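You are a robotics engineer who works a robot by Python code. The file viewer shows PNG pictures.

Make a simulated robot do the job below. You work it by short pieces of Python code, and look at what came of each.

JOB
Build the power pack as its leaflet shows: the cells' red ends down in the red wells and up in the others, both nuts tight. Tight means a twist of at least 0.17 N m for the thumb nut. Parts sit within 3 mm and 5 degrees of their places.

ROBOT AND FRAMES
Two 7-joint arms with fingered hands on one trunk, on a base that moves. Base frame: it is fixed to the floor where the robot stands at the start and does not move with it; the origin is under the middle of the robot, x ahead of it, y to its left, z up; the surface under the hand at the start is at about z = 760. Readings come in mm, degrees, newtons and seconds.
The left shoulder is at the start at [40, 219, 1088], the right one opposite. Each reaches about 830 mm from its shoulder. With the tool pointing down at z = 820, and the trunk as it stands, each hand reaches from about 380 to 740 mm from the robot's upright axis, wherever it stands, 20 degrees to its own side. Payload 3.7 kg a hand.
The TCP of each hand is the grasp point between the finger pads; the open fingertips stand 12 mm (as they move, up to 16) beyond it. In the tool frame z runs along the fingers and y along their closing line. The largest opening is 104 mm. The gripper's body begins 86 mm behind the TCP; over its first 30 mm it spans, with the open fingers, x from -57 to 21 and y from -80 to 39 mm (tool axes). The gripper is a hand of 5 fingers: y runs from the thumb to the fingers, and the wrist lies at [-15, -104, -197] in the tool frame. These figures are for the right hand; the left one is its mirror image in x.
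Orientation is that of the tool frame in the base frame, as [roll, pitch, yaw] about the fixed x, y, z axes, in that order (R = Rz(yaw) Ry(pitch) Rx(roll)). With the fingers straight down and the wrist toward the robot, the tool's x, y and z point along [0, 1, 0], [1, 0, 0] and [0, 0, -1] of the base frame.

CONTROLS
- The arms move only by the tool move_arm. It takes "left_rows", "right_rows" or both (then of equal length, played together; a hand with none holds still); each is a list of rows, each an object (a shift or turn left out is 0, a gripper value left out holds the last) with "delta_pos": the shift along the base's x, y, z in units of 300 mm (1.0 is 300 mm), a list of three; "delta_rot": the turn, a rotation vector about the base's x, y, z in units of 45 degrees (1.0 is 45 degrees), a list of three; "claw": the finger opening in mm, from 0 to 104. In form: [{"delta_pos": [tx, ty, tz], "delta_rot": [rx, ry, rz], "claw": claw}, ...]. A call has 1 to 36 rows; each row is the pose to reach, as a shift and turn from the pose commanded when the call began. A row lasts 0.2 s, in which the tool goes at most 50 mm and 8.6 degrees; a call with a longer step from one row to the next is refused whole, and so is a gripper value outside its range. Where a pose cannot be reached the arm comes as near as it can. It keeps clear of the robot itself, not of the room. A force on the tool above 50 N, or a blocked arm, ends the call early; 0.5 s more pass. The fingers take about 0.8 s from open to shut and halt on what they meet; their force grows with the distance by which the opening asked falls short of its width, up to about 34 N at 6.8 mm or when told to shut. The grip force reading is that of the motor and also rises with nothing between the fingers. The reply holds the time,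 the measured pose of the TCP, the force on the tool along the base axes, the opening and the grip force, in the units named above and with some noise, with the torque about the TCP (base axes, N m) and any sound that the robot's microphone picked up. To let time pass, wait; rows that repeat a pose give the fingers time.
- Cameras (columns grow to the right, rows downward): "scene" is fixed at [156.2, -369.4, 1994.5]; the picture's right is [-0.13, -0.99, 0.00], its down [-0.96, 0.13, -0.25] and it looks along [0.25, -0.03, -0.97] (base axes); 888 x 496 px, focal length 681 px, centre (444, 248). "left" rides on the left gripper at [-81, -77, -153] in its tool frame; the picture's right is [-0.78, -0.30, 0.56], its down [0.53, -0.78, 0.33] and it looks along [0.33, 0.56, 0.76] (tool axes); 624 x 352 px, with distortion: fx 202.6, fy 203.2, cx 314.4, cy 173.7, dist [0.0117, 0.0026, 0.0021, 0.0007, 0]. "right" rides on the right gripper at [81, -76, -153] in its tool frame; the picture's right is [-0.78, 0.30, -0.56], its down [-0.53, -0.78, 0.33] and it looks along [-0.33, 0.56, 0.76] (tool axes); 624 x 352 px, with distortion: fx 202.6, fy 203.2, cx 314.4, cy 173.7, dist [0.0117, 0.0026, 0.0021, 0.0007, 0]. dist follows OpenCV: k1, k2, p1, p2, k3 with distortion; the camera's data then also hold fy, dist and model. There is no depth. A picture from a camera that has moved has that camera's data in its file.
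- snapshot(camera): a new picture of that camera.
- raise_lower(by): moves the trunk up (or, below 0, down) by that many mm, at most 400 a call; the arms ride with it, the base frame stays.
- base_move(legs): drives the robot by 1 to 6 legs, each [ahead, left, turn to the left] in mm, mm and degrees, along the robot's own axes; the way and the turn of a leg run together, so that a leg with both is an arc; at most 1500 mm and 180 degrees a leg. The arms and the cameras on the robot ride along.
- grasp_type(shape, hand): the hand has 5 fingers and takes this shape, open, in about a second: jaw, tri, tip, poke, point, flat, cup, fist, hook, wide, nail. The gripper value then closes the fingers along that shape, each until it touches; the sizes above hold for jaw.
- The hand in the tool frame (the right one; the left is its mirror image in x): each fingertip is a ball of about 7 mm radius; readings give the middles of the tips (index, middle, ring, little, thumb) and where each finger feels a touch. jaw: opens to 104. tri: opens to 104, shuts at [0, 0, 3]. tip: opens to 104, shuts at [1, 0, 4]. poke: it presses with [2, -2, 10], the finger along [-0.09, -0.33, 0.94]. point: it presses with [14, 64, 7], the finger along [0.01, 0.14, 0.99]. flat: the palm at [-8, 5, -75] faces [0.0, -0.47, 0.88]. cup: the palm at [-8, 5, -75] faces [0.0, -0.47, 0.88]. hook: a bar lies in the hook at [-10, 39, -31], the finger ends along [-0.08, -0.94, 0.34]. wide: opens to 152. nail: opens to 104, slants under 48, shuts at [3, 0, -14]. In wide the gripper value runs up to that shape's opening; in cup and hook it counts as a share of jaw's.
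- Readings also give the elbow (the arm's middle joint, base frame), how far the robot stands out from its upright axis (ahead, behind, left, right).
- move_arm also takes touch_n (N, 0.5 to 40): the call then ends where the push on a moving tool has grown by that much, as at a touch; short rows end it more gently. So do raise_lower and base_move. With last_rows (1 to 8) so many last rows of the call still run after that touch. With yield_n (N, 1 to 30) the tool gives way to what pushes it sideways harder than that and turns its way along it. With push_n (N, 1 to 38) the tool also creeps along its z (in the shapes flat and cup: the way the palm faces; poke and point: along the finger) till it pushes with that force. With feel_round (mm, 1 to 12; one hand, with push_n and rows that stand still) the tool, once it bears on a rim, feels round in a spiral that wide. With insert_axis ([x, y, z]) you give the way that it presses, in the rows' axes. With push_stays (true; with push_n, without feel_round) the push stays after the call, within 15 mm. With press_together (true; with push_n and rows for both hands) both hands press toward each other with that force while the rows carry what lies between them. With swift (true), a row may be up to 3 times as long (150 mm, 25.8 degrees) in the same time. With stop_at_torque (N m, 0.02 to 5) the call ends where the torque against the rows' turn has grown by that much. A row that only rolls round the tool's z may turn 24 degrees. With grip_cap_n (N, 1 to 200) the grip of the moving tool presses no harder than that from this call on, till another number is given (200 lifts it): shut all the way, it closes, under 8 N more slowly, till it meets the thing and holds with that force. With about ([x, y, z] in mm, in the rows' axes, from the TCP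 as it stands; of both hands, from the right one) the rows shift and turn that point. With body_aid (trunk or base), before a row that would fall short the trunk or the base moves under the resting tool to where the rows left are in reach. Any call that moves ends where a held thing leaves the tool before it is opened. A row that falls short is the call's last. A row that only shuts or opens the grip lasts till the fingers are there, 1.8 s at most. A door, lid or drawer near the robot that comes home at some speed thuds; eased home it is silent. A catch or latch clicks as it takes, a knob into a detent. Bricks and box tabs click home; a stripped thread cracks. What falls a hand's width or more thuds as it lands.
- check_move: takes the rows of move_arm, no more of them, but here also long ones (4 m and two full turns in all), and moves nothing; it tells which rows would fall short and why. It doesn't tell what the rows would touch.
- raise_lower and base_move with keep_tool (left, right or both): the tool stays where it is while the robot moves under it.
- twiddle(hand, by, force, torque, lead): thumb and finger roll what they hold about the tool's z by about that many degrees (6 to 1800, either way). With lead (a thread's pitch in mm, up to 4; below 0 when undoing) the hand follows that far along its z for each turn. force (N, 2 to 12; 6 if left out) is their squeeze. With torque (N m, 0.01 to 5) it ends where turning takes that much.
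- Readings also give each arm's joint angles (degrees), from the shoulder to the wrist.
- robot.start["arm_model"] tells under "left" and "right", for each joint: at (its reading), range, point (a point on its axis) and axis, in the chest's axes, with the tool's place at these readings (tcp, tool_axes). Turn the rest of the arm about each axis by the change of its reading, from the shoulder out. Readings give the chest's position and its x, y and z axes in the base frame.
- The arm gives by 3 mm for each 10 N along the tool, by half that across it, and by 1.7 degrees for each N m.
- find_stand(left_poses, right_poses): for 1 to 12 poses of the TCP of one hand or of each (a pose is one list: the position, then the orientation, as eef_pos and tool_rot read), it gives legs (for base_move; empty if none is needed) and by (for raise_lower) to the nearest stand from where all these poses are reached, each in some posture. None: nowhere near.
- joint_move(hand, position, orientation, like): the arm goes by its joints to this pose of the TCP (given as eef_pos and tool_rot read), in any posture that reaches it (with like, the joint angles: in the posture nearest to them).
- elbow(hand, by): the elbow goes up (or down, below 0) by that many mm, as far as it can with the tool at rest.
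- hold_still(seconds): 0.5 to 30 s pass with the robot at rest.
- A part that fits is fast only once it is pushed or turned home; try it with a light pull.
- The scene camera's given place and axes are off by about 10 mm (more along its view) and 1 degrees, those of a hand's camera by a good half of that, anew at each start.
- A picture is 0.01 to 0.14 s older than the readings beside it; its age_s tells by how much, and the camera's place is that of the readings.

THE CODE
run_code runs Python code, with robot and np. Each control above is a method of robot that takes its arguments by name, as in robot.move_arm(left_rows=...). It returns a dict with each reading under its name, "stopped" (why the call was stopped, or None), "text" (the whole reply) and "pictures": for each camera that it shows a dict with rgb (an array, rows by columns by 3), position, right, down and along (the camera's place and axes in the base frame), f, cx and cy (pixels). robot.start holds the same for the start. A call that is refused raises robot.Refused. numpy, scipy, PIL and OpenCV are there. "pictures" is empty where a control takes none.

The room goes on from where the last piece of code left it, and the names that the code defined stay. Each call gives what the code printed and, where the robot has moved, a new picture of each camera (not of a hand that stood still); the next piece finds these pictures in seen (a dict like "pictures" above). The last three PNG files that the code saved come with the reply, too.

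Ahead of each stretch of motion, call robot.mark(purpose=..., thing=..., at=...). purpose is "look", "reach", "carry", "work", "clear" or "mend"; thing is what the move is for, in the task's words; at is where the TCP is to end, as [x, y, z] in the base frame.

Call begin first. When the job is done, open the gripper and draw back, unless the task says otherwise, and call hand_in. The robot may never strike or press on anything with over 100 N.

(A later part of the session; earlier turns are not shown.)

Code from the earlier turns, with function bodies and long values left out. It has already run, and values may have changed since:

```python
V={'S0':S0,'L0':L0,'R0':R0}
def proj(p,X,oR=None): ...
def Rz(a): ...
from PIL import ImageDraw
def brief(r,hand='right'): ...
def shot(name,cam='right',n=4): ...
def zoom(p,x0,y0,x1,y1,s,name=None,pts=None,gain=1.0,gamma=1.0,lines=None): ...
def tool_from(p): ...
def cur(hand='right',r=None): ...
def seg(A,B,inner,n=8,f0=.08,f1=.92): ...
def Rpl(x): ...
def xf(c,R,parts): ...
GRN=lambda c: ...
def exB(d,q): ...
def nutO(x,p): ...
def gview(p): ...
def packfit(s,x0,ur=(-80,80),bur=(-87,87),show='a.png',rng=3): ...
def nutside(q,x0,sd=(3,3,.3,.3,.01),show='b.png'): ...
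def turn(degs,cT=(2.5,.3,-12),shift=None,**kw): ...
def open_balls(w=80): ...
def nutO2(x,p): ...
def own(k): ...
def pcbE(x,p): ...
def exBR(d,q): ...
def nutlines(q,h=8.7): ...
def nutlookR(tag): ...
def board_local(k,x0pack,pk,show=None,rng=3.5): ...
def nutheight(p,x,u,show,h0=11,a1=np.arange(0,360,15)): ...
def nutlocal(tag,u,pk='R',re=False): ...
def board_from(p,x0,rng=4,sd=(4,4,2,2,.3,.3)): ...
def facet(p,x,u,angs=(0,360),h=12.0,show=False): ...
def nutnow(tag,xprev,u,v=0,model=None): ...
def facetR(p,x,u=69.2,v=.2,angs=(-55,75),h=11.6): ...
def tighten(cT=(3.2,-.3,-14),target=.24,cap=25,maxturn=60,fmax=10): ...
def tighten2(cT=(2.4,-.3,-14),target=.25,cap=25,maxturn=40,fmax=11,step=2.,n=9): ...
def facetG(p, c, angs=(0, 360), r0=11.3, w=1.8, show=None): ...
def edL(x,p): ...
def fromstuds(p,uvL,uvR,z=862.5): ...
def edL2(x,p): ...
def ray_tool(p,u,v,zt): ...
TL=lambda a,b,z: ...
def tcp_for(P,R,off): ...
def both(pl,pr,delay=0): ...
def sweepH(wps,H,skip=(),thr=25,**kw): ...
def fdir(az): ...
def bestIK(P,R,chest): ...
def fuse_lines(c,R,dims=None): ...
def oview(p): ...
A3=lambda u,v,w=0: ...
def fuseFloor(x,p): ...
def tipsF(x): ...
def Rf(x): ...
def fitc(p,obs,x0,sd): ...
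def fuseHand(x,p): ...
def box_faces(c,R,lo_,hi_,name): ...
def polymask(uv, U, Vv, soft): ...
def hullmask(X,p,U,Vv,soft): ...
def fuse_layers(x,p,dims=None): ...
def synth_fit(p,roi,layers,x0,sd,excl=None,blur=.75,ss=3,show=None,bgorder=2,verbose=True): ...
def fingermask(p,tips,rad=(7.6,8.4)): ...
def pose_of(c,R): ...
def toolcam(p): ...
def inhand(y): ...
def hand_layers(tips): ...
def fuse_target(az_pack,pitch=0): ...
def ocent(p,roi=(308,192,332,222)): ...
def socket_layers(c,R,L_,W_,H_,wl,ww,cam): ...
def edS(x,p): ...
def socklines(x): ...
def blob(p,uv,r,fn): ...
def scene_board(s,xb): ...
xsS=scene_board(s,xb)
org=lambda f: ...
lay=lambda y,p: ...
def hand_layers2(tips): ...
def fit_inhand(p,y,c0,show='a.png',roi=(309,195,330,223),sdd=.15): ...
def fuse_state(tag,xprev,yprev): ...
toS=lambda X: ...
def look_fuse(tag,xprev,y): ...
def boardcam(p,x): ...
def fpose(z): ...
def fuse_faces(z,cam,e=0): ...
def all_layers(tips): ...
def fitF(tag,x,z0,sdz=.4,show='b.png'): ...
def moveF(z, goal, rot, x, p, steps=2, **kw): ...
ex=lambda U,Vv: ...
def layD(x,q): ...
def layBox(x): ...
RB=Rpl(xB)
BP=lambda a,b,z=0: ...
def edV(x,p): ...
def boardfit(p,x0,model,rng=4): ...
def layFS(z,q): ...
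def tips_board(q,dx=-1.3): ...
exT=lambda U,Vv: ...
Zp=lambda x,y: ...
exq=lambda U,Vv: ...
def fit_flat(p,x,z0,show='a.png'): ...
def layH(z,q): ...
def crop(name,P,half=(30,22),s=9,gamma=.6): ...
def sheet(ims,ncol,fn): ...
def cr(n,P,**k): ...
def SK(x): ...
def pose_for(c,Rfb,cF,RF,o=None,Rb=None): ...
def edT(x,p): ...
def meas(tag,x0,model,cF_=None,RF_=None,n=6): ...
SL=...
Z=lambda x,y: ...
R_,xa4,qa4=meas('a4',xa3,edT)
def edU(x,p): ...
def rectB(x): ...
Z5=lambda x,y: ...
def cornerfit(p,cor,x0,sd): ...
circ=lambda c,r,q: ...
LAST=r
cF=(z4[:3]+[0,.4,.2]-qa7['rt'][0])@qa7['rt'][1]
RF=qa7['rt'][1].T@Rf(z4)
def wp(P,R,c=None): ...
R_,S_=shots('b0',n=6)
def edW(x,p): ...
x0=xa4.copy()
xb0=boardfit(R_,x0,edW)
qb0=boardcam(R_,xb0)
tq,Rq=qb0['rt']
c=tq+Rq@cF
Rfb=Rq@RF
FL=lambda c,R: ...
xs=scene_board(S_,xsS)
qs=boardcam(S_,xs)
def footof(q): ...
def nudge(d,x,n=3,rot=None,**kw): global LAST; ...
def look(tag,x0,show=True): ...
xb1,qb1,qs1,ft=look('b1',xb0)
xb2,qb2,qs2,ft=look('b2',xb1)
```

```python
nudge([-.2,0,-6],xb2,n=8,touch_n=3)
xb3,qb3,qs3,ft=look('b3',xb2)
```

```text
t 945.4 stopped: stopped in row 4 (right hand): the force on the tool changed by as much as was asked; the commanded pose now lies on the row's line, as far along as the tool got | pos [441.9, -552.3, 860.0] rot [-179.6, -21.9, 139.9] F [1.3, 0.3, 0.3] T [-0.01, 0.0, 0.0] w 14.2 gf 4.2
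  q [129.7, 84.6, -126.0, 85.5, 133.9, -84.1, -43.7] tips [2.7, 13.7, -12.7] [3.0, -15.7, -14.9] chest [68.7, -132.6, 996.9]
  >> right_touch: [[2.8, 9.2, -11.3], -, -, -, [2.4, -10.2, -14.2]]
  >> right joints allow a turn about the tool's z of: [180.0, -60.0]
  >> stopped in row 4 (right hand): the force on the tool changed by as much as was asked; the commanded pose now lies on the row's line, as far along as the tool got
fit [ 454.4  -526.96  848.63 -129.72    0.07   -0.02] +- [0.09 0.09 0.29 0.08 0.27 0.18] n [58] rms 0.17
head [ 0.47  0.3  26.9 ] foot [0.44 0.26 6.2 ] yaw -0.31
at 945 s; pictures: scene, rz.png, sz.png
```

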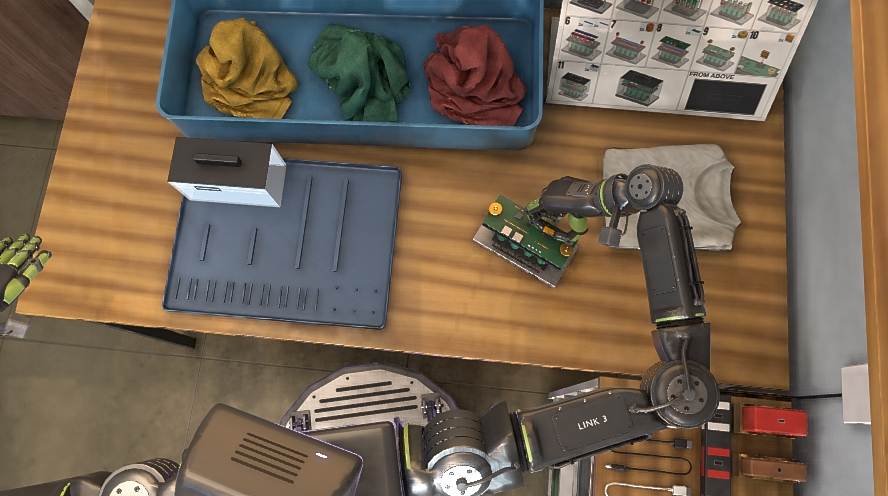

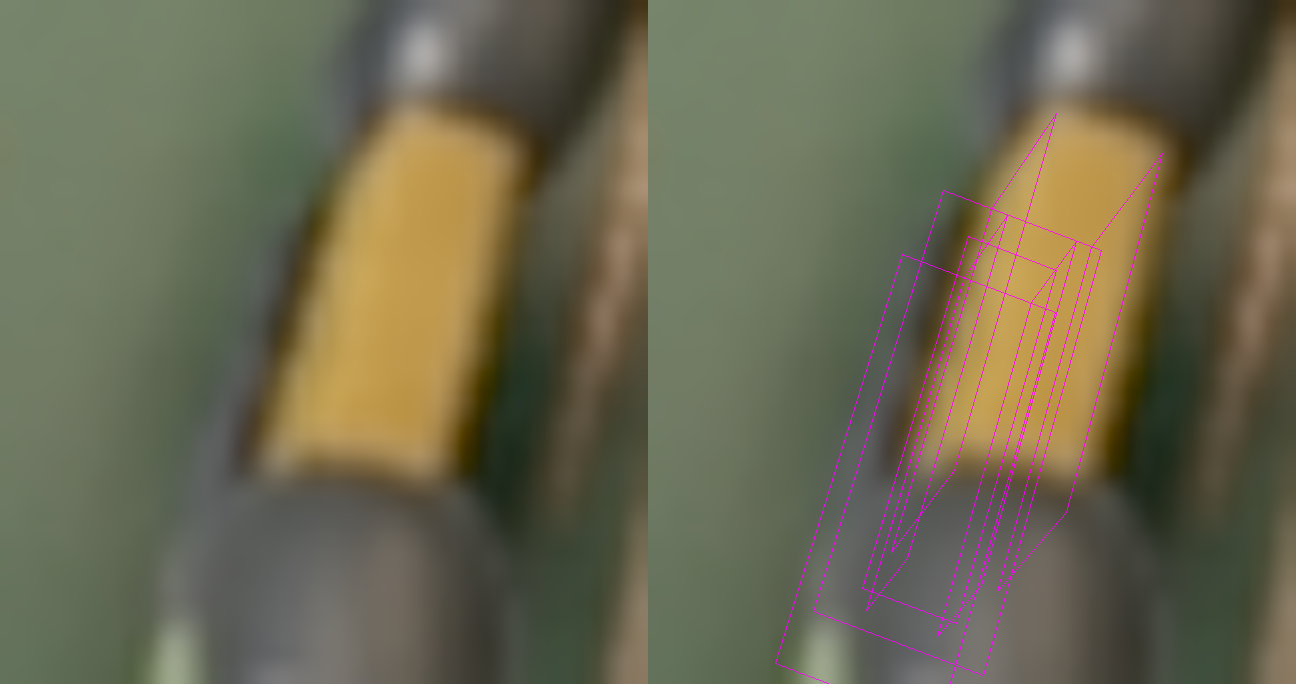

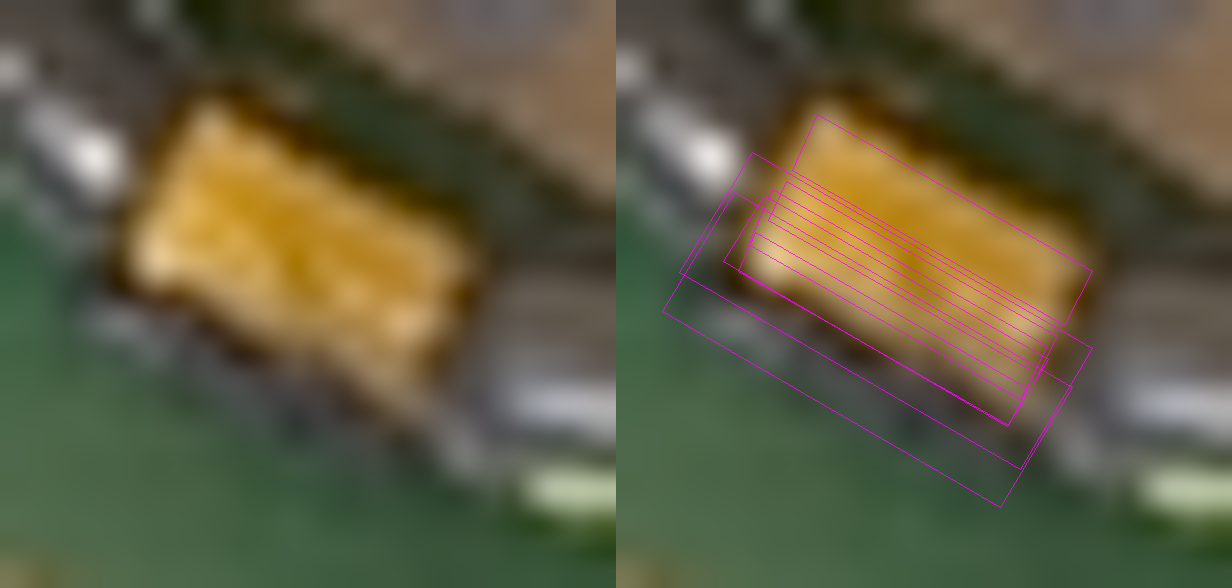

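```python
def pushrows(ds,x,push,**kw):
    global LAST
    Rb=Rz(x[3]); rows=[{'delta_pos':(Rb@np.array([d[0],d[1],0.])/300).tolist()} for d in ds]
    r=robot.move_arm(right_rows=rows,push_n=push,insert_axis=[0,0,-1],**kw); LAST=r; brief(r,'right'); return r
r=pushrows([(-.3,-.05),(-.6,-.1),(-.9,-.15),(-1.2,-.2),(-1.2,-.2),(-1.2,-.2),(-1.2,-.2)],xb3,2)
print((np.array(r['right_force'])@Rz(xb3[3])).round(1))
xb4,qb4,qs4,ft=look('b4',xb3)
```

```text
t 947.0 stopped: None | pos [441.2, -551.2, 859.3] rot [-179.6, -21.9, 139.9] F [0.5, -2.1, 2.1] T [-0.03, 0.01, -0.01] w 14.5 gf 4.2
  q [129.6, 84.6, -125.9, 85.7, 133.9, -83.9, -43.6] tips [2.7, 13.7, -12.7] [3.0, -15.7, -14.9] chest [68.5, -132.8, 996.9]
  >> left_mean force: [-0.41, 0.19, -0.18]
  >> right_mean force: [-0.02, -1.65, 2.27]
  >> right_touch: [[3.1, 9.6, -11.7], -, -, -, [0.9, -10.2, -11.7]]
  >> right joints allow a turn about the tool's z of: [180.0, -60.0]
[1.3 1.7 2.1]
fit [ 455.03 -526.78  850.69 -129.78    0.07    0.04] +- [0.09 0.09 0.29 0.08 0.27 0.18] n [58] rms 0.19
head [-0.06 -0.48 26.61] foot [-0.05 -0.47  5.91] yaw -0.33
at 947 s; pictures: scene, rz.png, sz.png
```

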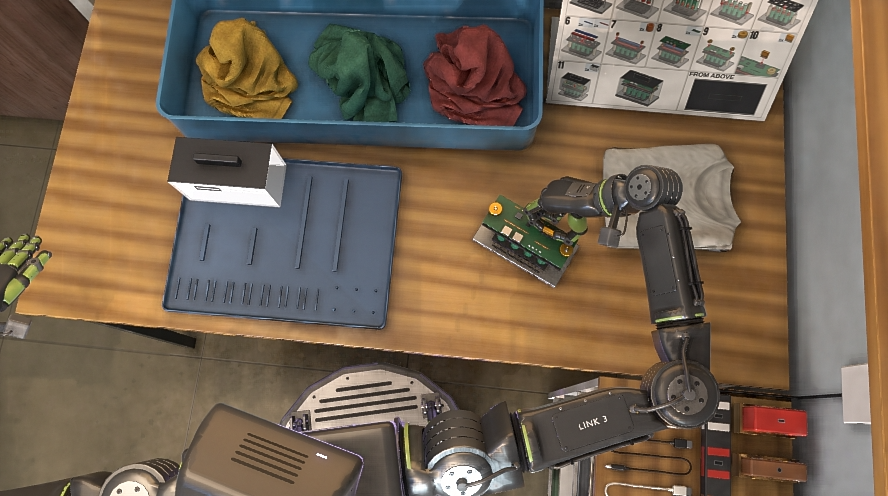

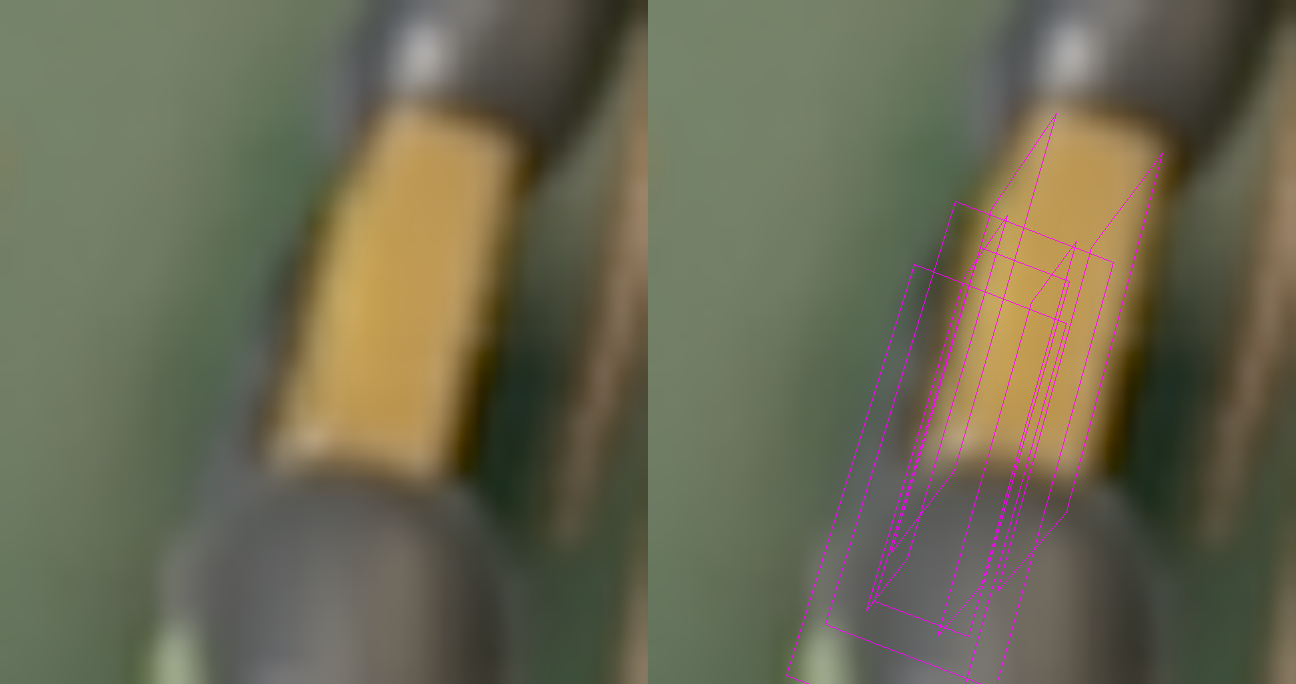

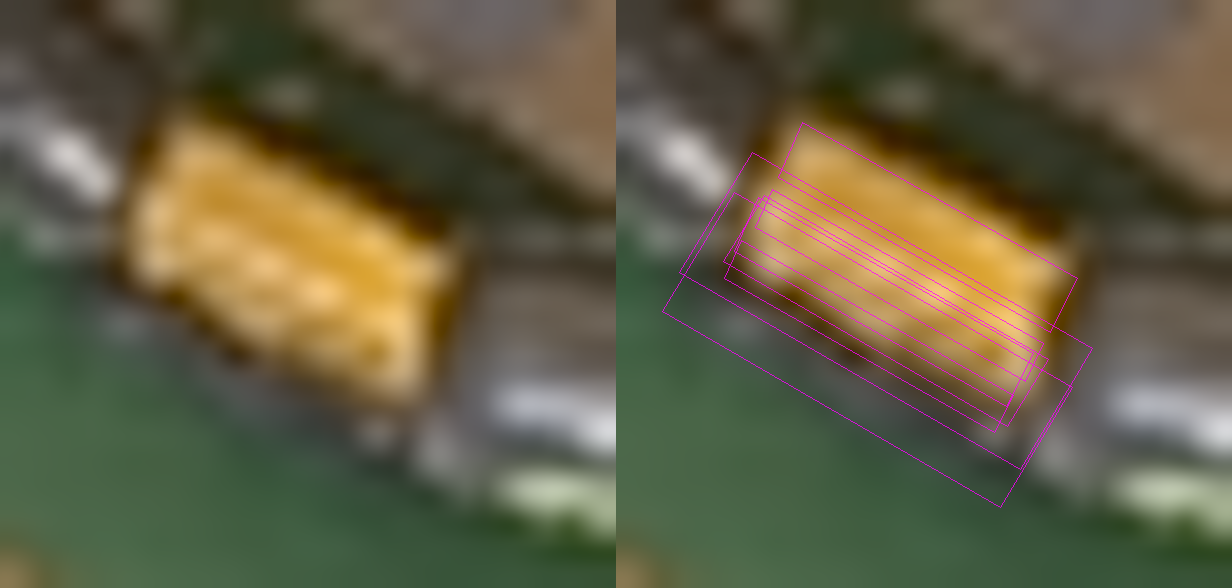

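```python
def nudgeM(d,x,n=3,hold=3,**kw):
    global LAST
    D=Rz(x[3])@np.array(d,float); rows=[{'delta_pos':(D*min(k,n)/n/300).tolist()} for k in range(1,n+hold+1)]
    r=robot.move_arm(right_rows=rows,**kw); LAST=r; brief(r,'right'); m=r.get('right_mean force',r['right_force']); print('F board',(np.array(m)@Rz(x[3])).round(2)); return r
r=nudgeM([-1.3,.4,.9],xb4,n=3,hold=3)
xb5,qb5,qs5,ft=look('b5',xb4)
```

```text
t 948.3 stopped: None | pos [441.4, -551.2, 859.5] rot [-179.6, -21.9, 139.9] F [0.1, -1.6, 0.9] T [0.02, -0.01, 0.02] w 14.1 gf 3.4
  q [129.5, 84.4, -125.9, 85.6, 134.0, -83.9, -43.6] tips [2.7, 13.7, -12.7] [3.0, -15.7, -14.9] chest [68.5, -132.9, 996.9]
  >> left_mean force: [-0.25, -0.09, -0.25]
  >> right_mean force: [-0.57, -1.6, 0.53]
  >> right_touch: [[3.2, 8.5, -12.6], -, -, -, [0.9, -10.1, -11.3]]
  >> right joints allow a turn about the tool's z of: [180.0, -60.0]
F board [1.59 0.59 0.53]
fit [ 455.12 -526.01  847.63 -129.79    0.06    0.04] +- [0.09 0.09 0.29 0.08 0.27 0.18] n [58] rms 0.18
head [-0.83 -0.08 26.97] foot [-0.81 -0.11  6.27] yaw -0.28
at 948 s; pictures: scene, rz.png, sz.png
```

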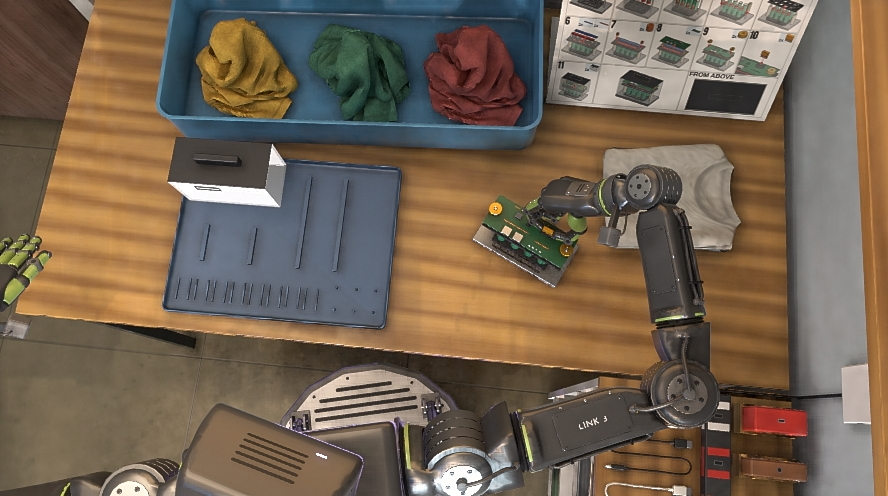

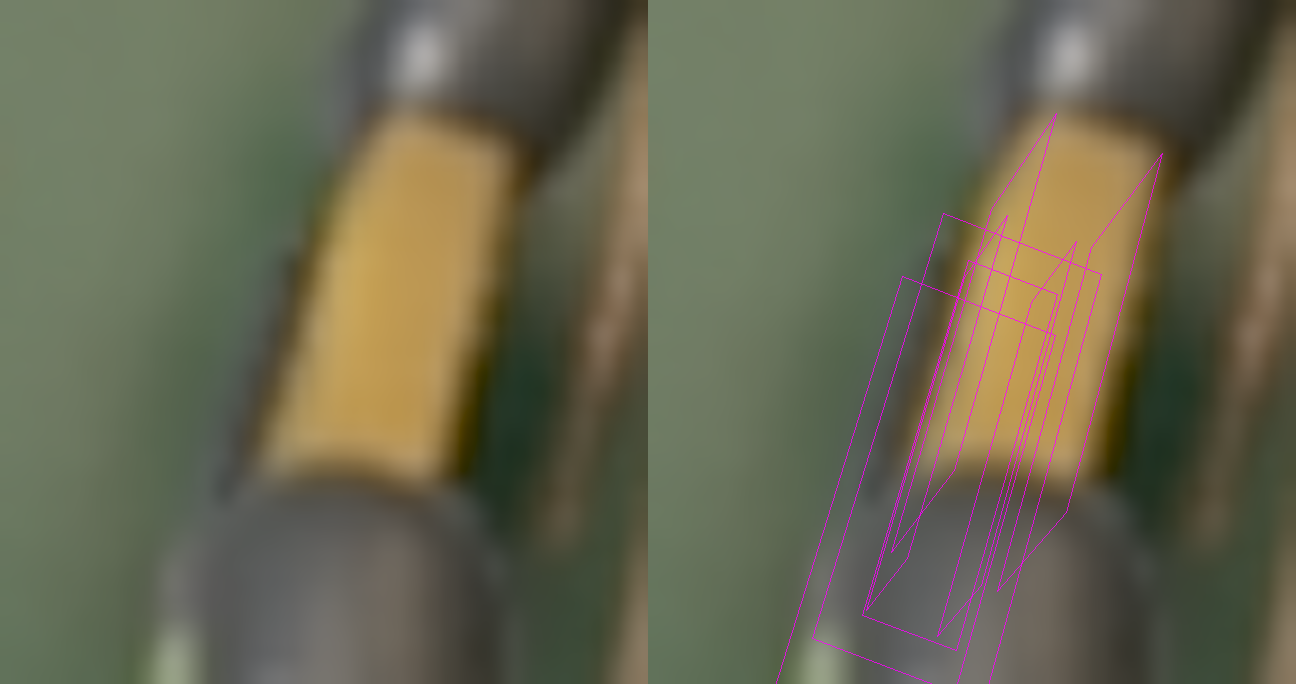

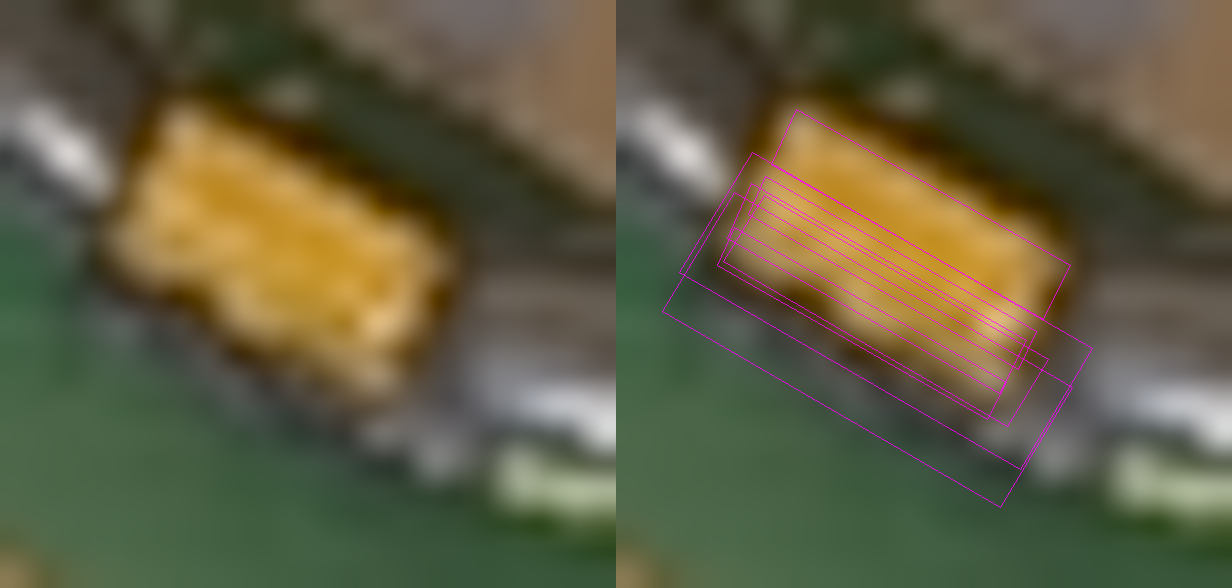

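```python
robot.mark(purpose='work',thing='fuse',at=(cur()[0]+[0,0,-6]).round(0).tolist())
r=pushrows([(.5,.1),(1,.2)]+[(1,.2)]*5,xb5,6,grip_cap_n=5)
print((np.array(r['right_mean force'])@Rz(xb3[3])).round(1))
xb6,qb6,qs6,ft=look('b6',xb5)
```

```text
t 949.9 stopped: None | pos [441.8, -551.0, 856.4] rot [-179.8, -21.6, 139.9] F [-0.6, 0.2, 5.1] T [-0.03, -0.04, 0.0] w 14.6 gf 4.7
  q [129.0, 84.5, -125.8, 85.7, 134.1, -83.5, -44.0] tips [3.9, 12.8, -15.0] [3.2, -16.8, -15.2] chest [68.2, -132.3, 996.9]
  >> left_mean force: [0.07, 0.18, 0.08]
  >> right_mean force: [0.1, -0.55, 5.22]
  >> right_touch: [[0.8, 8.5, -10.1], -, -, -, [3.2, -12.1, -13.1]]
  >> right joints allow a turn about the tool's z of: [180.0, -60.0]
[0.4 0.4 5.2]
fit [ 455.19 -526.13  849.12 -129.67    0.07    0.18] +- [0.08 0.08 0.27 0.08 0.27 0.17] n [58] rms 0.14
head [-1.06 -0.29 24.65] foot [-1.09 -0.28  3.95] yaw -0.31
at 950 s; pictures: scene, rz.png, sz.png
```

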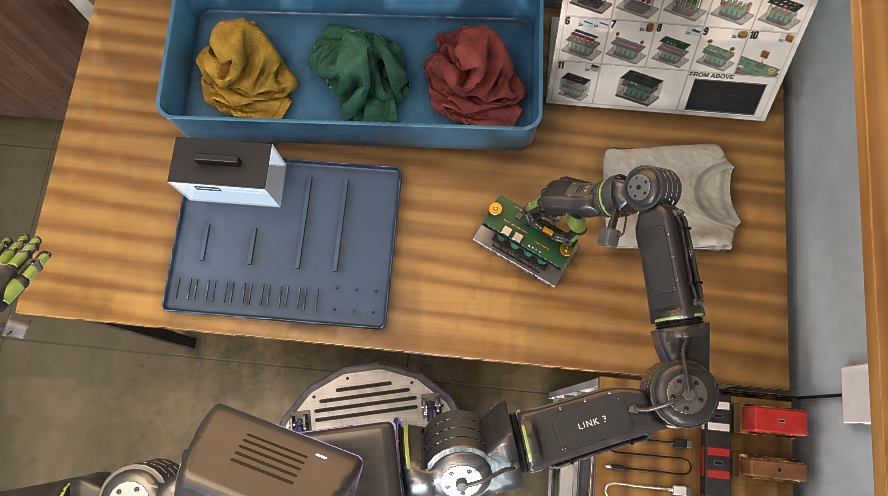

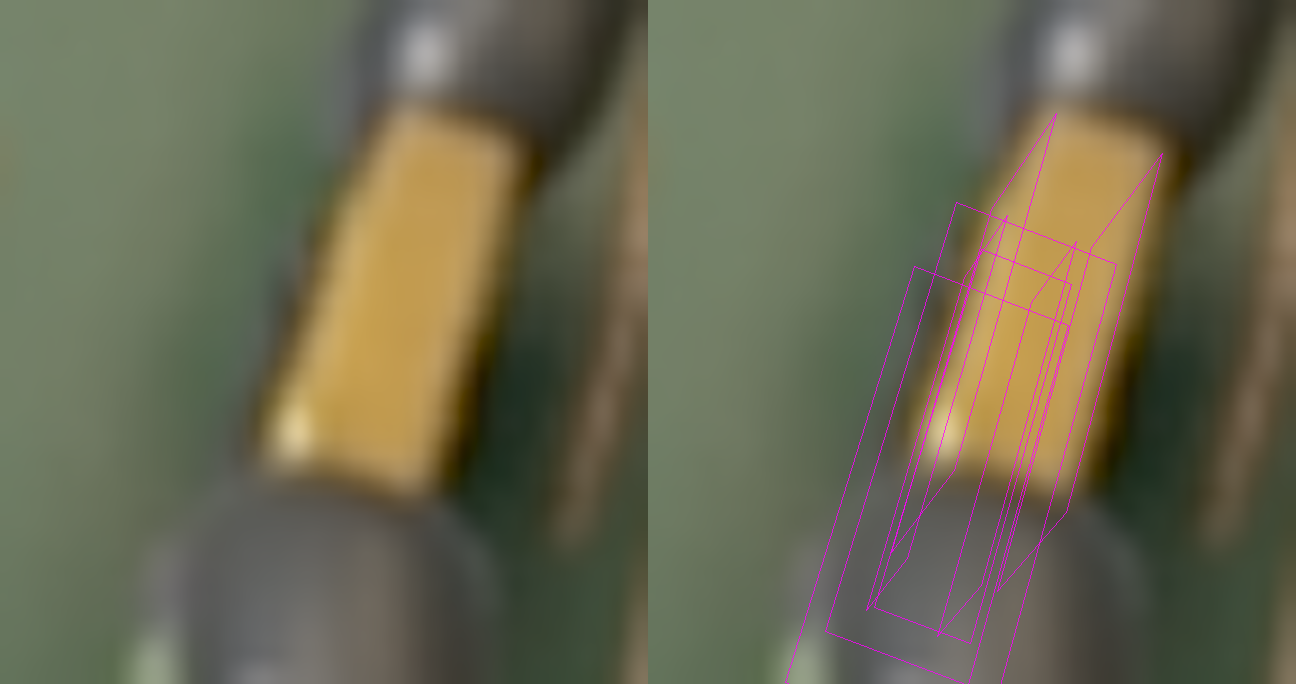

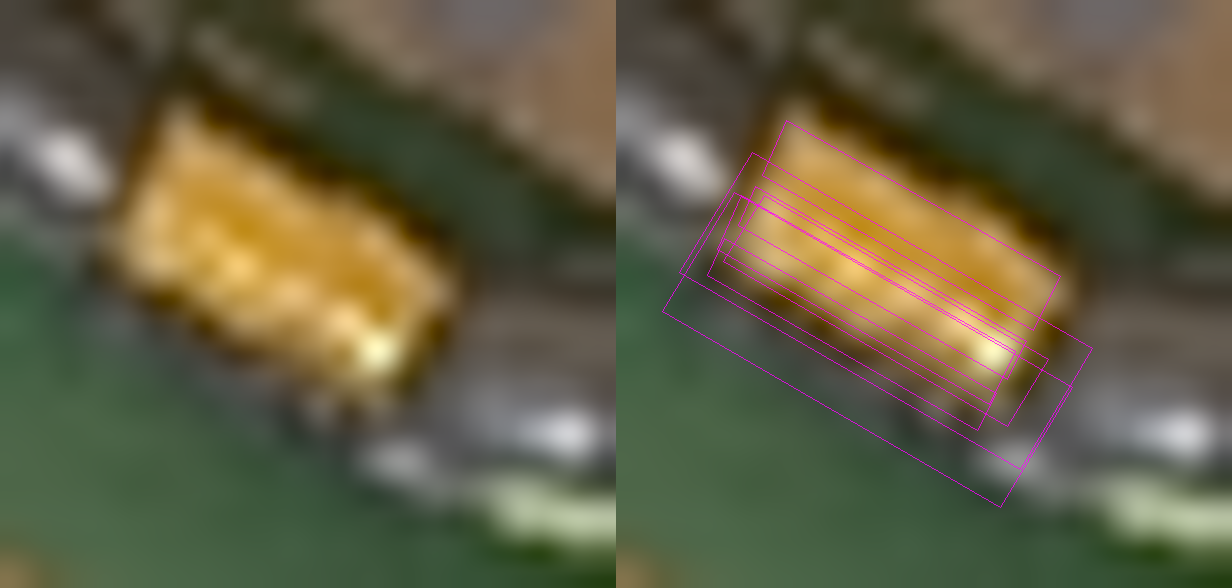

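```python
from scipy.ndimage import map_coordinates
def prof(q,a,z_,bs):
    uv=proj(q,np.c_[np.full_like(bs,a),bs,np.full_like(bs,z_)]); im=q['f32']
    return np.stack([map_coordinates(im[...,k],[uv[:,1],uv[:,0]],order=3) for k in range(3)],1)
def edge_b(q,arange,z_,lo,hi,sign=-1):
    bs=np.arange(lo-3,hi+3,.1); P=np.mean([prof(q,a,z_,bs) for a in arange],0); s=P[:,0]*.6+P[:,1]*.4; g=sign*np.gradient(s); m=(bs>lo)&(bs<hi); k=np.argmax(g*m); w=np.clip(g-.5*g[k],0,None)*(np.abs(bs-bs[k])<2); return (w*bs).sum()/w.sum()
Q={0:(qb0,qs),1:(qb1,qs1),2:(qb2,qs2),3:(qb3,qs3),4:(qb4,qs4),5:(qb5,qs5),6:(qb6,qs6)}
def tri_top(qh,qs_,ar,z0):
    bh=edge_b(qh,ar,z0,1,6); bs_=edge_b(qs_,ar,z0,0,7); ch=np.array(qh['position']); cs=np.array(qs_['position'])
    kh=(bh-ch[1])/(ch[2]-z0); ks=(bs_-cs[1])/(cs[2]-z0); dz=(bs_-bh)/(ks-kh); return round(bh-kh*dz,2),round(z0+dz,2),round(bh,2),round(bs_,2)
for k,(qh,qs_) in Q.items():
    c,_,ft=footof(qh); print(k,'pred',c.round(2),[tri_top(qh,qs_,c[0]+ar,c[2]) for ar in (np.arange(-6,-.9,.5),np.arange(1,6.1,.5))])
```

```text
0 pred [ 2.43 -0.29 38.69] [(np.float64(1.07), np.float64(46.15), np.float64(2.26), np.float64(3.38)), (np.float64(1.8), np.float64(43.91), np.float64(2.64), np.float64(3.42))]
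1 pred [-0.05  0.33 31.29] [(np.float64(2.56), np.float64(34.44), np.float64(3.05), np.float64(3.52)), (np.float64(2.94), np.float64(34.28), np.float64(3.42), np.float64(3.86))]
2 pred [ 0.58  0.21 27.7 ] [(np.float64(2.52), np.float64(30.35), np.float64(2.95), np.float64(3.34)), (np.float64(3.03), np.float64(29.16), np.float64(3.27), np.float64(3.48))]
3 pred [ 0.47  0.3  26.9 ] [(np.float64(2.9), np.float64(29.11), np.float64(3.26), np.float64(3.58)), (np.float64(3.25), np.float64(28.57), np.float64(3.52), np.float64(3.76))]
4 pred [-0.06 -0.48 26.61] [(np.float64(1.8), np.float64(29.54), np.float64(2.27), np.float64(2.69)), (np.float64(2.21), np.float64(28.56), np.float64(2.53), np.float64(2.81))]
5 pred [-0.83 -0.08 26.97] [(np.float64(2.23), np.float64(29.74), np.float64(2.67), np.float64(3.08)), (np.float64(2.58), np.float64(28.85), np.float64(2.88), np.float64(3.15))]
6 pred [-1.06 -0.29 24.65] [(np.float64(1.97), np.float64(27.9), np.float64(2.49), np.float64(2.96)), (np.float64(1.45), np.float64(31.11), np.float64(2.5), np.float64(3.43))]
at 950 s; pictures: none, as the robot has not moved
```

```python
print(list(V.keys()))
best=[]
for k,p in V.items():
    try:
        if p['cam']=='scene': continue
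        P=BP(28,10,9); d=np.linalg.norm(np.array(p['position'])-P); uv=proj(p,P[None])[0]
        if d<260 and 0<uv[0]<624 and 0<uv[1]<352 and (P-p['position'])@p['along']>0: best.append((k,round(d),uv.round().tolist(),((np.array(p['position'])-P)@RB).round().tolist()))
    except Exception as e: pass
for b in best: print(b)
```

```text
m10', 'Rm11', 'Sm11', 'Rm12', 'Sm12', 'Rm13', 'Sm13', 'Rt1', 'St1', 'Rt2', 'St2', 'Rt3', 'St3', 'Rt4', 'St4', 'Rt5', 'St5', 'last_grip', 'Rt6', 'St6', 'Rh1', 'Sh1', 'Lh1', 'Rh2', 'Sh2', 'Lh2', 'Sh3', 'Sh4', 'Rt7', 'Rt8', 'St8', 'Ru0', 'Su0', 'Ru1', 'Su1', 'Ru2', 'Su2', 'Ru3', 'Su3', 'Ru4', 'Su4', 'Rtmp', 'Ru5', 'Su5', 'Ru6', 'Su6', 'Ru7', 'Su7', 'Ru8', 'Su8', 'Ru9', 'Su9', 'Rv0', 'Rv1', 'Sv1', 'Rv2', 'Sv2', 'Rv3', 'Sv3', 'Rv4', 'Sv4', 'Rw0', 'Sw0', 'Rw1', 'Sw1', 'Rw2', 'Sw2', 'Rw3', 'Sw3', 'Rw4', 'Rw5', 'Sw5', 'Rw6', 'Sw6', 'Rw7', 'Rw8', 'Rw9', 'Sw9', 'Rx0', 'Sx0', 'Rx1', 'Sx1', 'Rx2', 'Sx2', 'Rx3', 'Sx3', 'Rx4', 'Sx4', 'Rx5', 'Sx5', 'Rx6', 'Sx6', 'Rx7', 'Sx7', 'Ry0', 'Sy0', 'Ry1', 'Ry2', 'Ry3', 'Sy3', 'Ry4', 'Sy4', 'Ry5', 'Ry6', 'Sy6', 'Ry7', 'Ry8', 'Ry9', 'Rz0', 'Rz1', 'Ra1', 'Sa1', 'Ra2', 'Sa2', 'Ra3', 'Ra4', 'Ra5', 'Sa5', 'Ra6', 'Ra7', 'Ra8', 'Sb3', 'Sb6']
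('R6', 199, [326.0, 201.0], [-101.0, -167.0, 35.0])
('R7', 197, [349.0, 202.0], [-99.0, -170.0, 13.0])
('R9', 217, [330.0, 220.0], [-128.0, -172.0, 33.0])
('R10', 218, [331.0, 222.0], [-133.0, -173.0, 7.0])
('R11', 217, [343.0, 221.0], [-149.0, -158.0, -1.0])
('R13', 126, [306.0, 288.0], [115.0, -49.0, 15.0])
('R14', 129, [304.0, 288.0], [116.0, -51.0, 22.0])
('R15', 129, [312.0, 288.0], [118.0, -48.0, 17.0])
('R16', 131, [312.0, 288.0], [120.0, -50.0, 16.0])
('R17', 132, [311.0, 290.0], [121.0, -52.0, 17.0])
('R18', 130, [312.0, 289.0], [118.0, -51.0, 16.0])
('R19', 131, [310.0, 290.0], [120.0, -51.0, 17.0])
('R20', 130, [308.0, 287.0], [118.0, -49.0, 20.0])
('R21', 130, [308.0, 285.0], [119.0, -48.0, 20.0])
('R22', 129, [306.0, 298.0], [116.0, -54.0, 18.0])
('R23', 129, [307.0, 299.0], [116.0, -55.0, 19.0])
('R24', 131, [311.0, 287.0], [119.0, -49.0, 19.0])
('R25', 128, [327.0, 295.0], [117.0, -50.0, 8.0])
('R27', 254, [279.0, 222.0], [-161.0, -180.0, 80.0])
('R28', 242, [331.0, 237.0], [-162.0, -179.0, 17.0])
('R32', 220, [236.0, 302.0], [70.0, -198.0, 65.0])
('R33', 215, [305.0, 329.0], [72.0, -203.0, -1.0])
('R34', 213, [310.0, 330.0], [71.0, -201.0, -7.0])
('Rw', 213, [310.0, 330.0], [71.0, -201.0, -7.0])
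('R35', 213, [310.0, 330.0], [71.0, -201.0, -7.0])
('R40', 225, [251.0, 271.0], [107.0, -181.0, 78.0])
('R41', 179, [312.0, 305.0], [147.0, -102.0, 12.0])
('R42', 180, [311.0, 301.0], [149.0, -101.0, 14.0])
('R44', 215, [251.0, 254.0], [175.0, -103.0, 72.0])
('Rn3a', 204, [321.0, 278.0], [176.0, -102.0, 3.0])
('Rn4h', 245, [286.0, 184.0], [-33.0, -230.0, 76.0])
('Rn4a', 232, [342.0, 196.0], [-35.0, -228.0, 30.0])
('Rn4b', 230, [344.0, 197.0], [-35.0, -226.0, 28.0])
('Rn4c', 231, [343.0, 195.0], [-33.0, -227.0, 28.0])
('Rn4d', 231, [350.0, 197.0], [-34.0, -227.0, 22.0])
('Rf2', 260, [479.0, 291.0], [-209.0, -146.0, 52.0])
('Rg13', 239, [270.0, 184.0], [-35.0, -117.0, 205.0])
('Rg14', 233, [276.0, 181.0], [-36.0, -120.0, 196.0])
('Rg15', 231, [274.0, 181.0], [-33.0, -118.0, 196.0])
('Rg16', 224, [280.0, 178.0], [-34.0, -121.0, 186.0])
('Rg17', 190, [303.0, 165.0], [-35.0, -120.0, 143.0])
('Rp11', 233, [341.0, 208.0], [-92.0, -133.0, 168.0])
('Rp12', 228, [343.0, 205.0], [-87.0, -133.0, 163.0])
('Rp13', 221, [349.0, 203.0], [-88.0, -133.0, 152.0])
('Rp14', 204, [367.0, 196.0], [-89.0, -132.0, 127.0])
('Rb0', 202, [320.0, 219.0], [76.0, -24.0, 185.0])
('Rb1', 194, [320.0, 218.0], [75.0, -22.0, 178.0])
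('Rb2', 191, [320.0, 216.0], [74.0, -22.0, 174.0])
('Rb3', 189, [321.0, 215.0], [75.0, -21.0, 172.0])
('Rb4', 190, [320.0, 217.0], [74.0, -22.0, 174.0])
('Rb5', 187, [321.0, 217.0], [72.0, -22.0, 171.0])
('Rb6', 186, [321.0, 217.0], [73.0, -22.0, 170.0])
('Rb12', 205, [365.0, 213.0], [-101.0, -117.0, 136.0])
('Rb13', 201, [364.0, 210.0], [-97.0, -115.0, 134.0])
('Rb14', 194, [373.0, 208.0], [-91.0, -114.0, 127.0])
('Rr9', 220, [365.0, 185.0], [-99.0, -141.0, 137.0])
('Rr10', 219, [366.0, 186.0], [-92.0, -144.0, 136.0])
('Rr11', 209, [375.0, 179.0], [-75.0, -140.0, 135.0])
('Ro1', 255, [346.0, 209.0], [-102.0, -144.0, 184.0])
('Ro4', 212, [290.0, 174.0], [-21.0, -116.0, 176.0])
('Ro5', 210, [290.0, 171.0], [-21.0, -116.0, 173.0])
('Ro6', 199, [299.0, 165.0], [-21.0, -120.0, 157.0])
('Rpc1', 231, [344.0, 207.0], [-95.0, -127.0, 167.0])
('Rpc2', 227, [346.0, 206.0], [-95.0, -129.0, 160.0])
('Rpc3', 219, [355.0, 203.0], [-97.0, -131.0, 147.0])
('Rpc4', 218, [356.0, 201.0], [-96.0, -130.0, 146.0])
('Rn10', 253, [403.0, 227.0], [-153.0, -144.0, 140.0])
('Rn11', 253, [404.0, 227.0], [-154.0, -144.0, 139.0])
('Rn12', 237, [345.0, 121.0], [-191.0, -14.0, 139.0])
('Rn13', 244, [347.0, 128.0], [-202.0, -7.0, 135.0])
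('Rn14', 249, [350.0, 133.0], [-211.0, -4.0, 131.0])
('Rn15', 247, [349.0, 132.0], [-210.0, -4.0, 130.0])
('Rn16', 240, [337.0, 123.0], [-201.0, 20.0, 130.0])
('Rn17', 232, [321.0, 114.0], [-187.0, 38.0, 131.0])
('Rn18', 245, [334.0, 122.0], [-204.0, -12.0, 135.0])
('Rn19', 242, [337.0, 123.0], [-203.0, 13.0, 132.0])
('Rn20', 230, [319.0, 112.0], [-186.0, 37.0, 130.0])
('Rm7', 188, [276.0, 171.0], [-36.0, -93.0, 160.0])
('Rm8', 184, [294.0, 174.0], [-47.0, -95.0, 150.0])
('Rm9', 182, [293.0, 173.0], [-46.0, -95.0, 149.0])
('Rm10', 182, [294.0, 174.0], [-47.0, -95.0, 148.0])
('Rm11', 177, [296.0, 169.0], [-44.0, -97.0, 141.0])
('Rm12', 174, [297.0, 166.0], [-44.0, -96.0, 138.0])
('Rm13', 172, [298.0, 164.0], [-45.0, -96.0, 136.0])
('Rt1', 204, [283.0, 179.0], [-39.0, -105.0, 171.0])
('Rt2', 193, [291.0, 173.0], [-40.0, -105.0, 156.0])
('Rt3', 186, [284.0, 181.0], [-70.0, -72.0, 157.0])
('Rt4', 204, [276.0, 178.0], [-12.0, -104.0, 175.0])
('Rt5', 173, [295.0, 166.0], [-14.0, -104.0, 138.0])
('last_grip', 252, [393.0, 196.0], [-209.0, -30.0, 138.0])
('Rt6', 162, [281.0, 176.0], [-41.0, -75.0, 137.0])
('Rh1', 181, [276.0, 193.0], [-49.0, -69.0, 160.0])
('Rh2', 181, [275.0, 193.0], [-49.0, -69.0, 160.0])
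('Rt7', 180, [274.0, 192.0], [-48.0, -69.0, 159.0])
('Rt8', 172, [297.0, 170.0], [-21.0, -102.0, 137.0])
('Ru0', 172, [297.0, 170.0], [-21.0, -102.0, 137.0])
('Ru1', 157, [290.0, 223.0], [-75.0, 12.0, 137.0])
('Ru2', 153, [282.0, 220.0], [-68.0, 9.0, 136.0])
('Ru3', 154, [285.0, 220.0], [-70.0, 10.0, 137.0])
('Ru4', 157, [301.0, 248.0], [-43.0, 65.0, 137.0])
('Ru5', 242, [383.0, 279.0], [-140.0, -121.0, 155.0])
('Ru6', 241, [384.0, 280.0], [-140.0, -120.0, 155.0])
('Ru7', 228, [397.0, 289.0], [-141.0, -114.0, 138.0])
('Ru8', 227, [397.0, 290.0], [-141.0, -113.0, 137.0])
('Ru9', 253, [393.0, 195.0], [-210.0, -30.0, 139.0])
('Rv0', 252, [389.0, 195.0], [-206.0, -32.0, 142.0])
('Rv1', 184, [287.0, 179.0], [-33.0, -95.0, 154.0])
('Rv2', 169, [293.0, 175.0], [-33.0, -91.0, 139.0])
('Rv3', 170, [292.0, 172.0], [-30.0, -93.0, 139.0])
('Rv4', 161, [283.0, 186.0], [-56.0, -60.0, 139.0])
('Rx2', 209, [323.0, 229.0], [78.0, 44.0, 188.0])
('Rx3', 194, [324.0, 221.0], [68.0, 50.0, 174.0])
('Rx4', 192, [321.0, 216.0], [70.0, 53.0, 170.0])
('Rx5', 192, [321.0, 219.0], [69.0, 53.0, 171.0])
('Rx6', 190, [319.0, 219.0], [67.0, 55.0, 169.0])
('Rx7', 191, [321.0, 221.0], [67.0, 56.0, 170.0])
('Ry0', 199, [336.0, 216.0], [52.0, -119.0, 151.0])
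('Ry1', 188, [347.0, 218.0], [51.0, -120.0, 135.0])
('Ry2', 188, [347.0, 218.0], [51.0, -120.0, 135.0])
('Ry3', 189, [346.0, 217.0], [52.0, -119.0, 138.0])
('Ry4', 194, [342.0, 217.0], [52.0, -120.0, 143.0])
('Ry5', 206, [353.0, 227.0], [47.0, -137.0, 147.0])
('Ry6', 197, [343.0, 208.0], [62.0, -121.0, 143.0])
('Ry7', 194, [340.0, 217.0], [53.0, -118.0, 144.0])
('Ry8', 189, [348.0, 217.0], [52.0, -121.0, 136.0])
('Ry9', 190, [349.0, 219.0], [51.0, -122.0, 137.0])
('Rz0', 190, [349.0, 219.0], [50.0, -122.0, 136.0])
('Rz1', 191, [347.0, 219.0], [50.0, -121.0, 139.0])
('Ra1', 191, [347.0, 219.0], [50.0, -121.0, 139.0])
('Ra2', 190, [323.0, 216.0], [-98.0, -25.0, 161.0])
('Ra3', 188, [326.0, 214.0], [-98.0, -28.0, 158.0])
('Ra4', 188, [325.0, 213.0], [-97.0, -29.0, 159.0])
('Ra5', 185, [315.0, 209.0], [-171.0, -70.0, -12.0])
('Ra6', 185, [321.0, 210.0], [-169.0, -72.0, -17.0])
('Ra7', 183, [319.0, 212.0], [-169.0, -69.0, -16.0])
('Ra8', 183, [319.0, 212.0], [-169.0, -69.0, -16.0])
at 950 s; pictures: none, as the robot has not moved
```

```python
def cr2(n,P,half=(26,22),s=8,gain=3.,gamma=.7):
    p=V[n]; uv=proj(p,np.array([P]))[0]; x0,y0=int(uv[0])-half[0],int(uv[1])-half[1]
    im=zoom(p,x0,y0,x0+2*half[0],y0+2*half[1],s,gain=gain,gamma=gamma); ImageDraw.Draw(im).text((4,4),n,fill=(255,255,0)); return im
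sheet([cr2(n,BP(28,10,6),gain=2.2) for n in ['Ru1','Ru2','Ru3','Ru4','Rv4','Rt6','Rv2','Rh1','Ry4']],3,'a.png')
print([k for k in V if 'leaf' in k.lower() or k.startswith('L')])
```

```text
['L0', 'L1', 'L2', 'L5', 'Lg1', 'Lb0', 'Lr8', 'Ln1', 'Lh1', 'Lh2']
at 950 s; pictures: a.png
```

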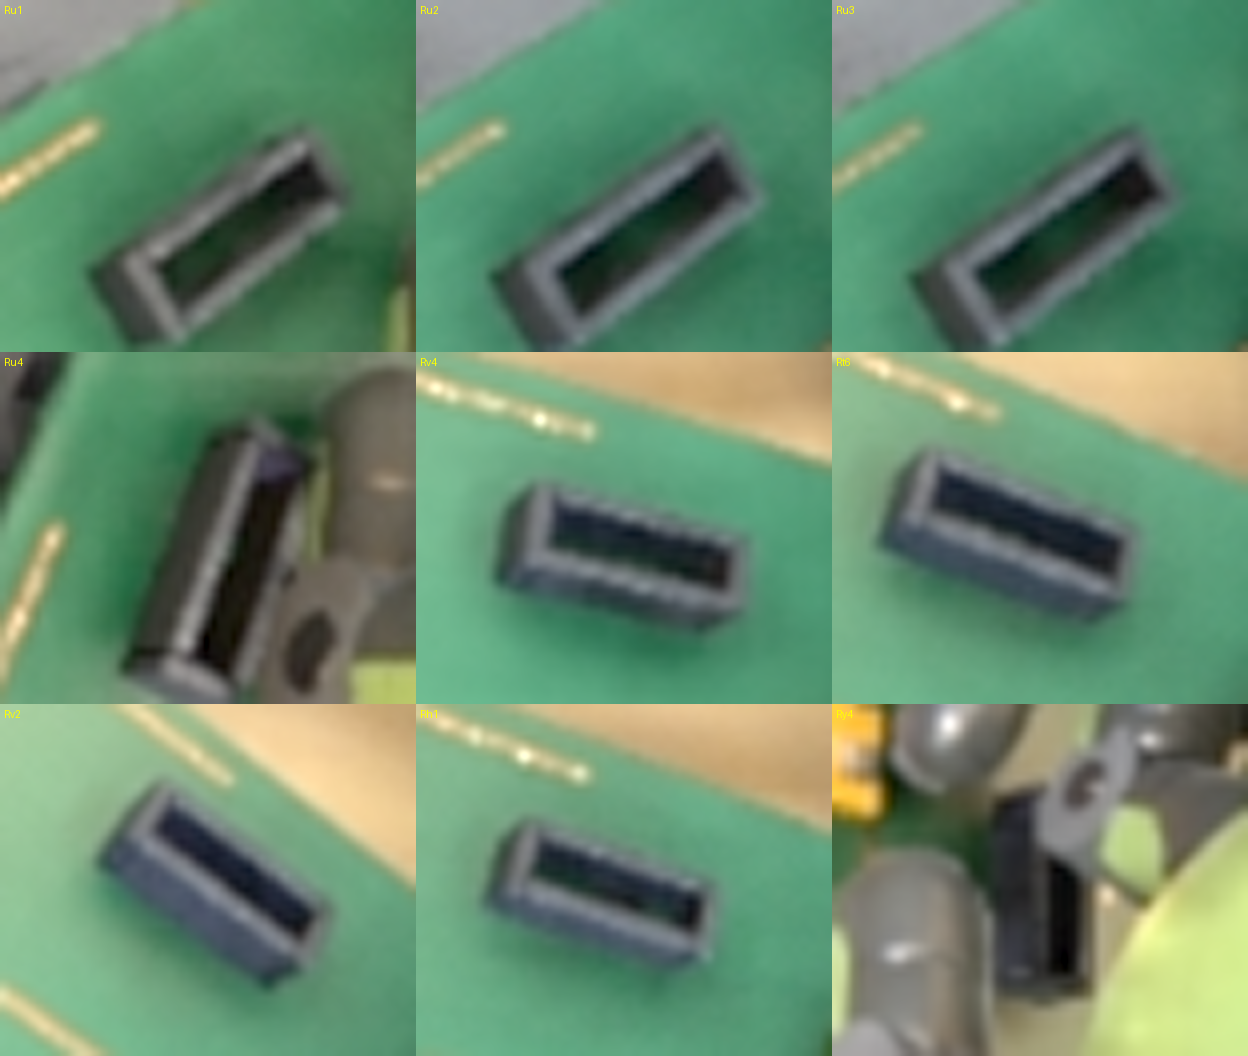

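```python
r=pushrows([(0,0),(0,0),(.4,.05),(.8,.1),(1.2,.15),(1.6,.2),(2.0,.25),(2.4,.3),(2.8,.3)]+[(2.8,.3)]*4,xb6,1,grip_cap_n=4.5)
print((np.array(r['right_mean force'])@Rz(xb3[3])).round(1))
xb7,qb7,qs7,ft=look('b7',xb6)
```

```text
t 952.7 stopped: None | pos [440.4, -552.0, 857.6] rot [-179.7, -21.6, 139.9] F [1.5, 2.5, 0.6] T [0.0, 0.0, 0.02] w 14.7 gf 3.9
  q [129.1, 84.8, -125.5, 85.6, 133.8, -84.0, -43.9] tips [3.4, 14.2, -13.7] [3.0, -15.9, -15.5] chest [68.7, -131.7, 997.7]
  >> left_mean force: [0.04, 0.07, 0.15]
  >> right_mean force: [2.47, 2.49, 0.89]
  >> right_touch: [[0.5, 9.1, -9.9], -, -, -, [3.0, -10.5, -14.7]]
  >> right joints allow a turn about the tool's z of: [180.0, -60.0]
[-3.5  0.3  0.9]
fit [ 455.03 -527.06  848.04 -129.87    0.11    0.12] +- [0.09 0.08 0.28 0.08 0.27 0.17] n [58] rms 0.14
head [ 0.7   0.   26.04] foot [ 0.75 -0.    5.34] yaw -0.4
at 953 s; pictures: scene, rz.png, sz.png
```

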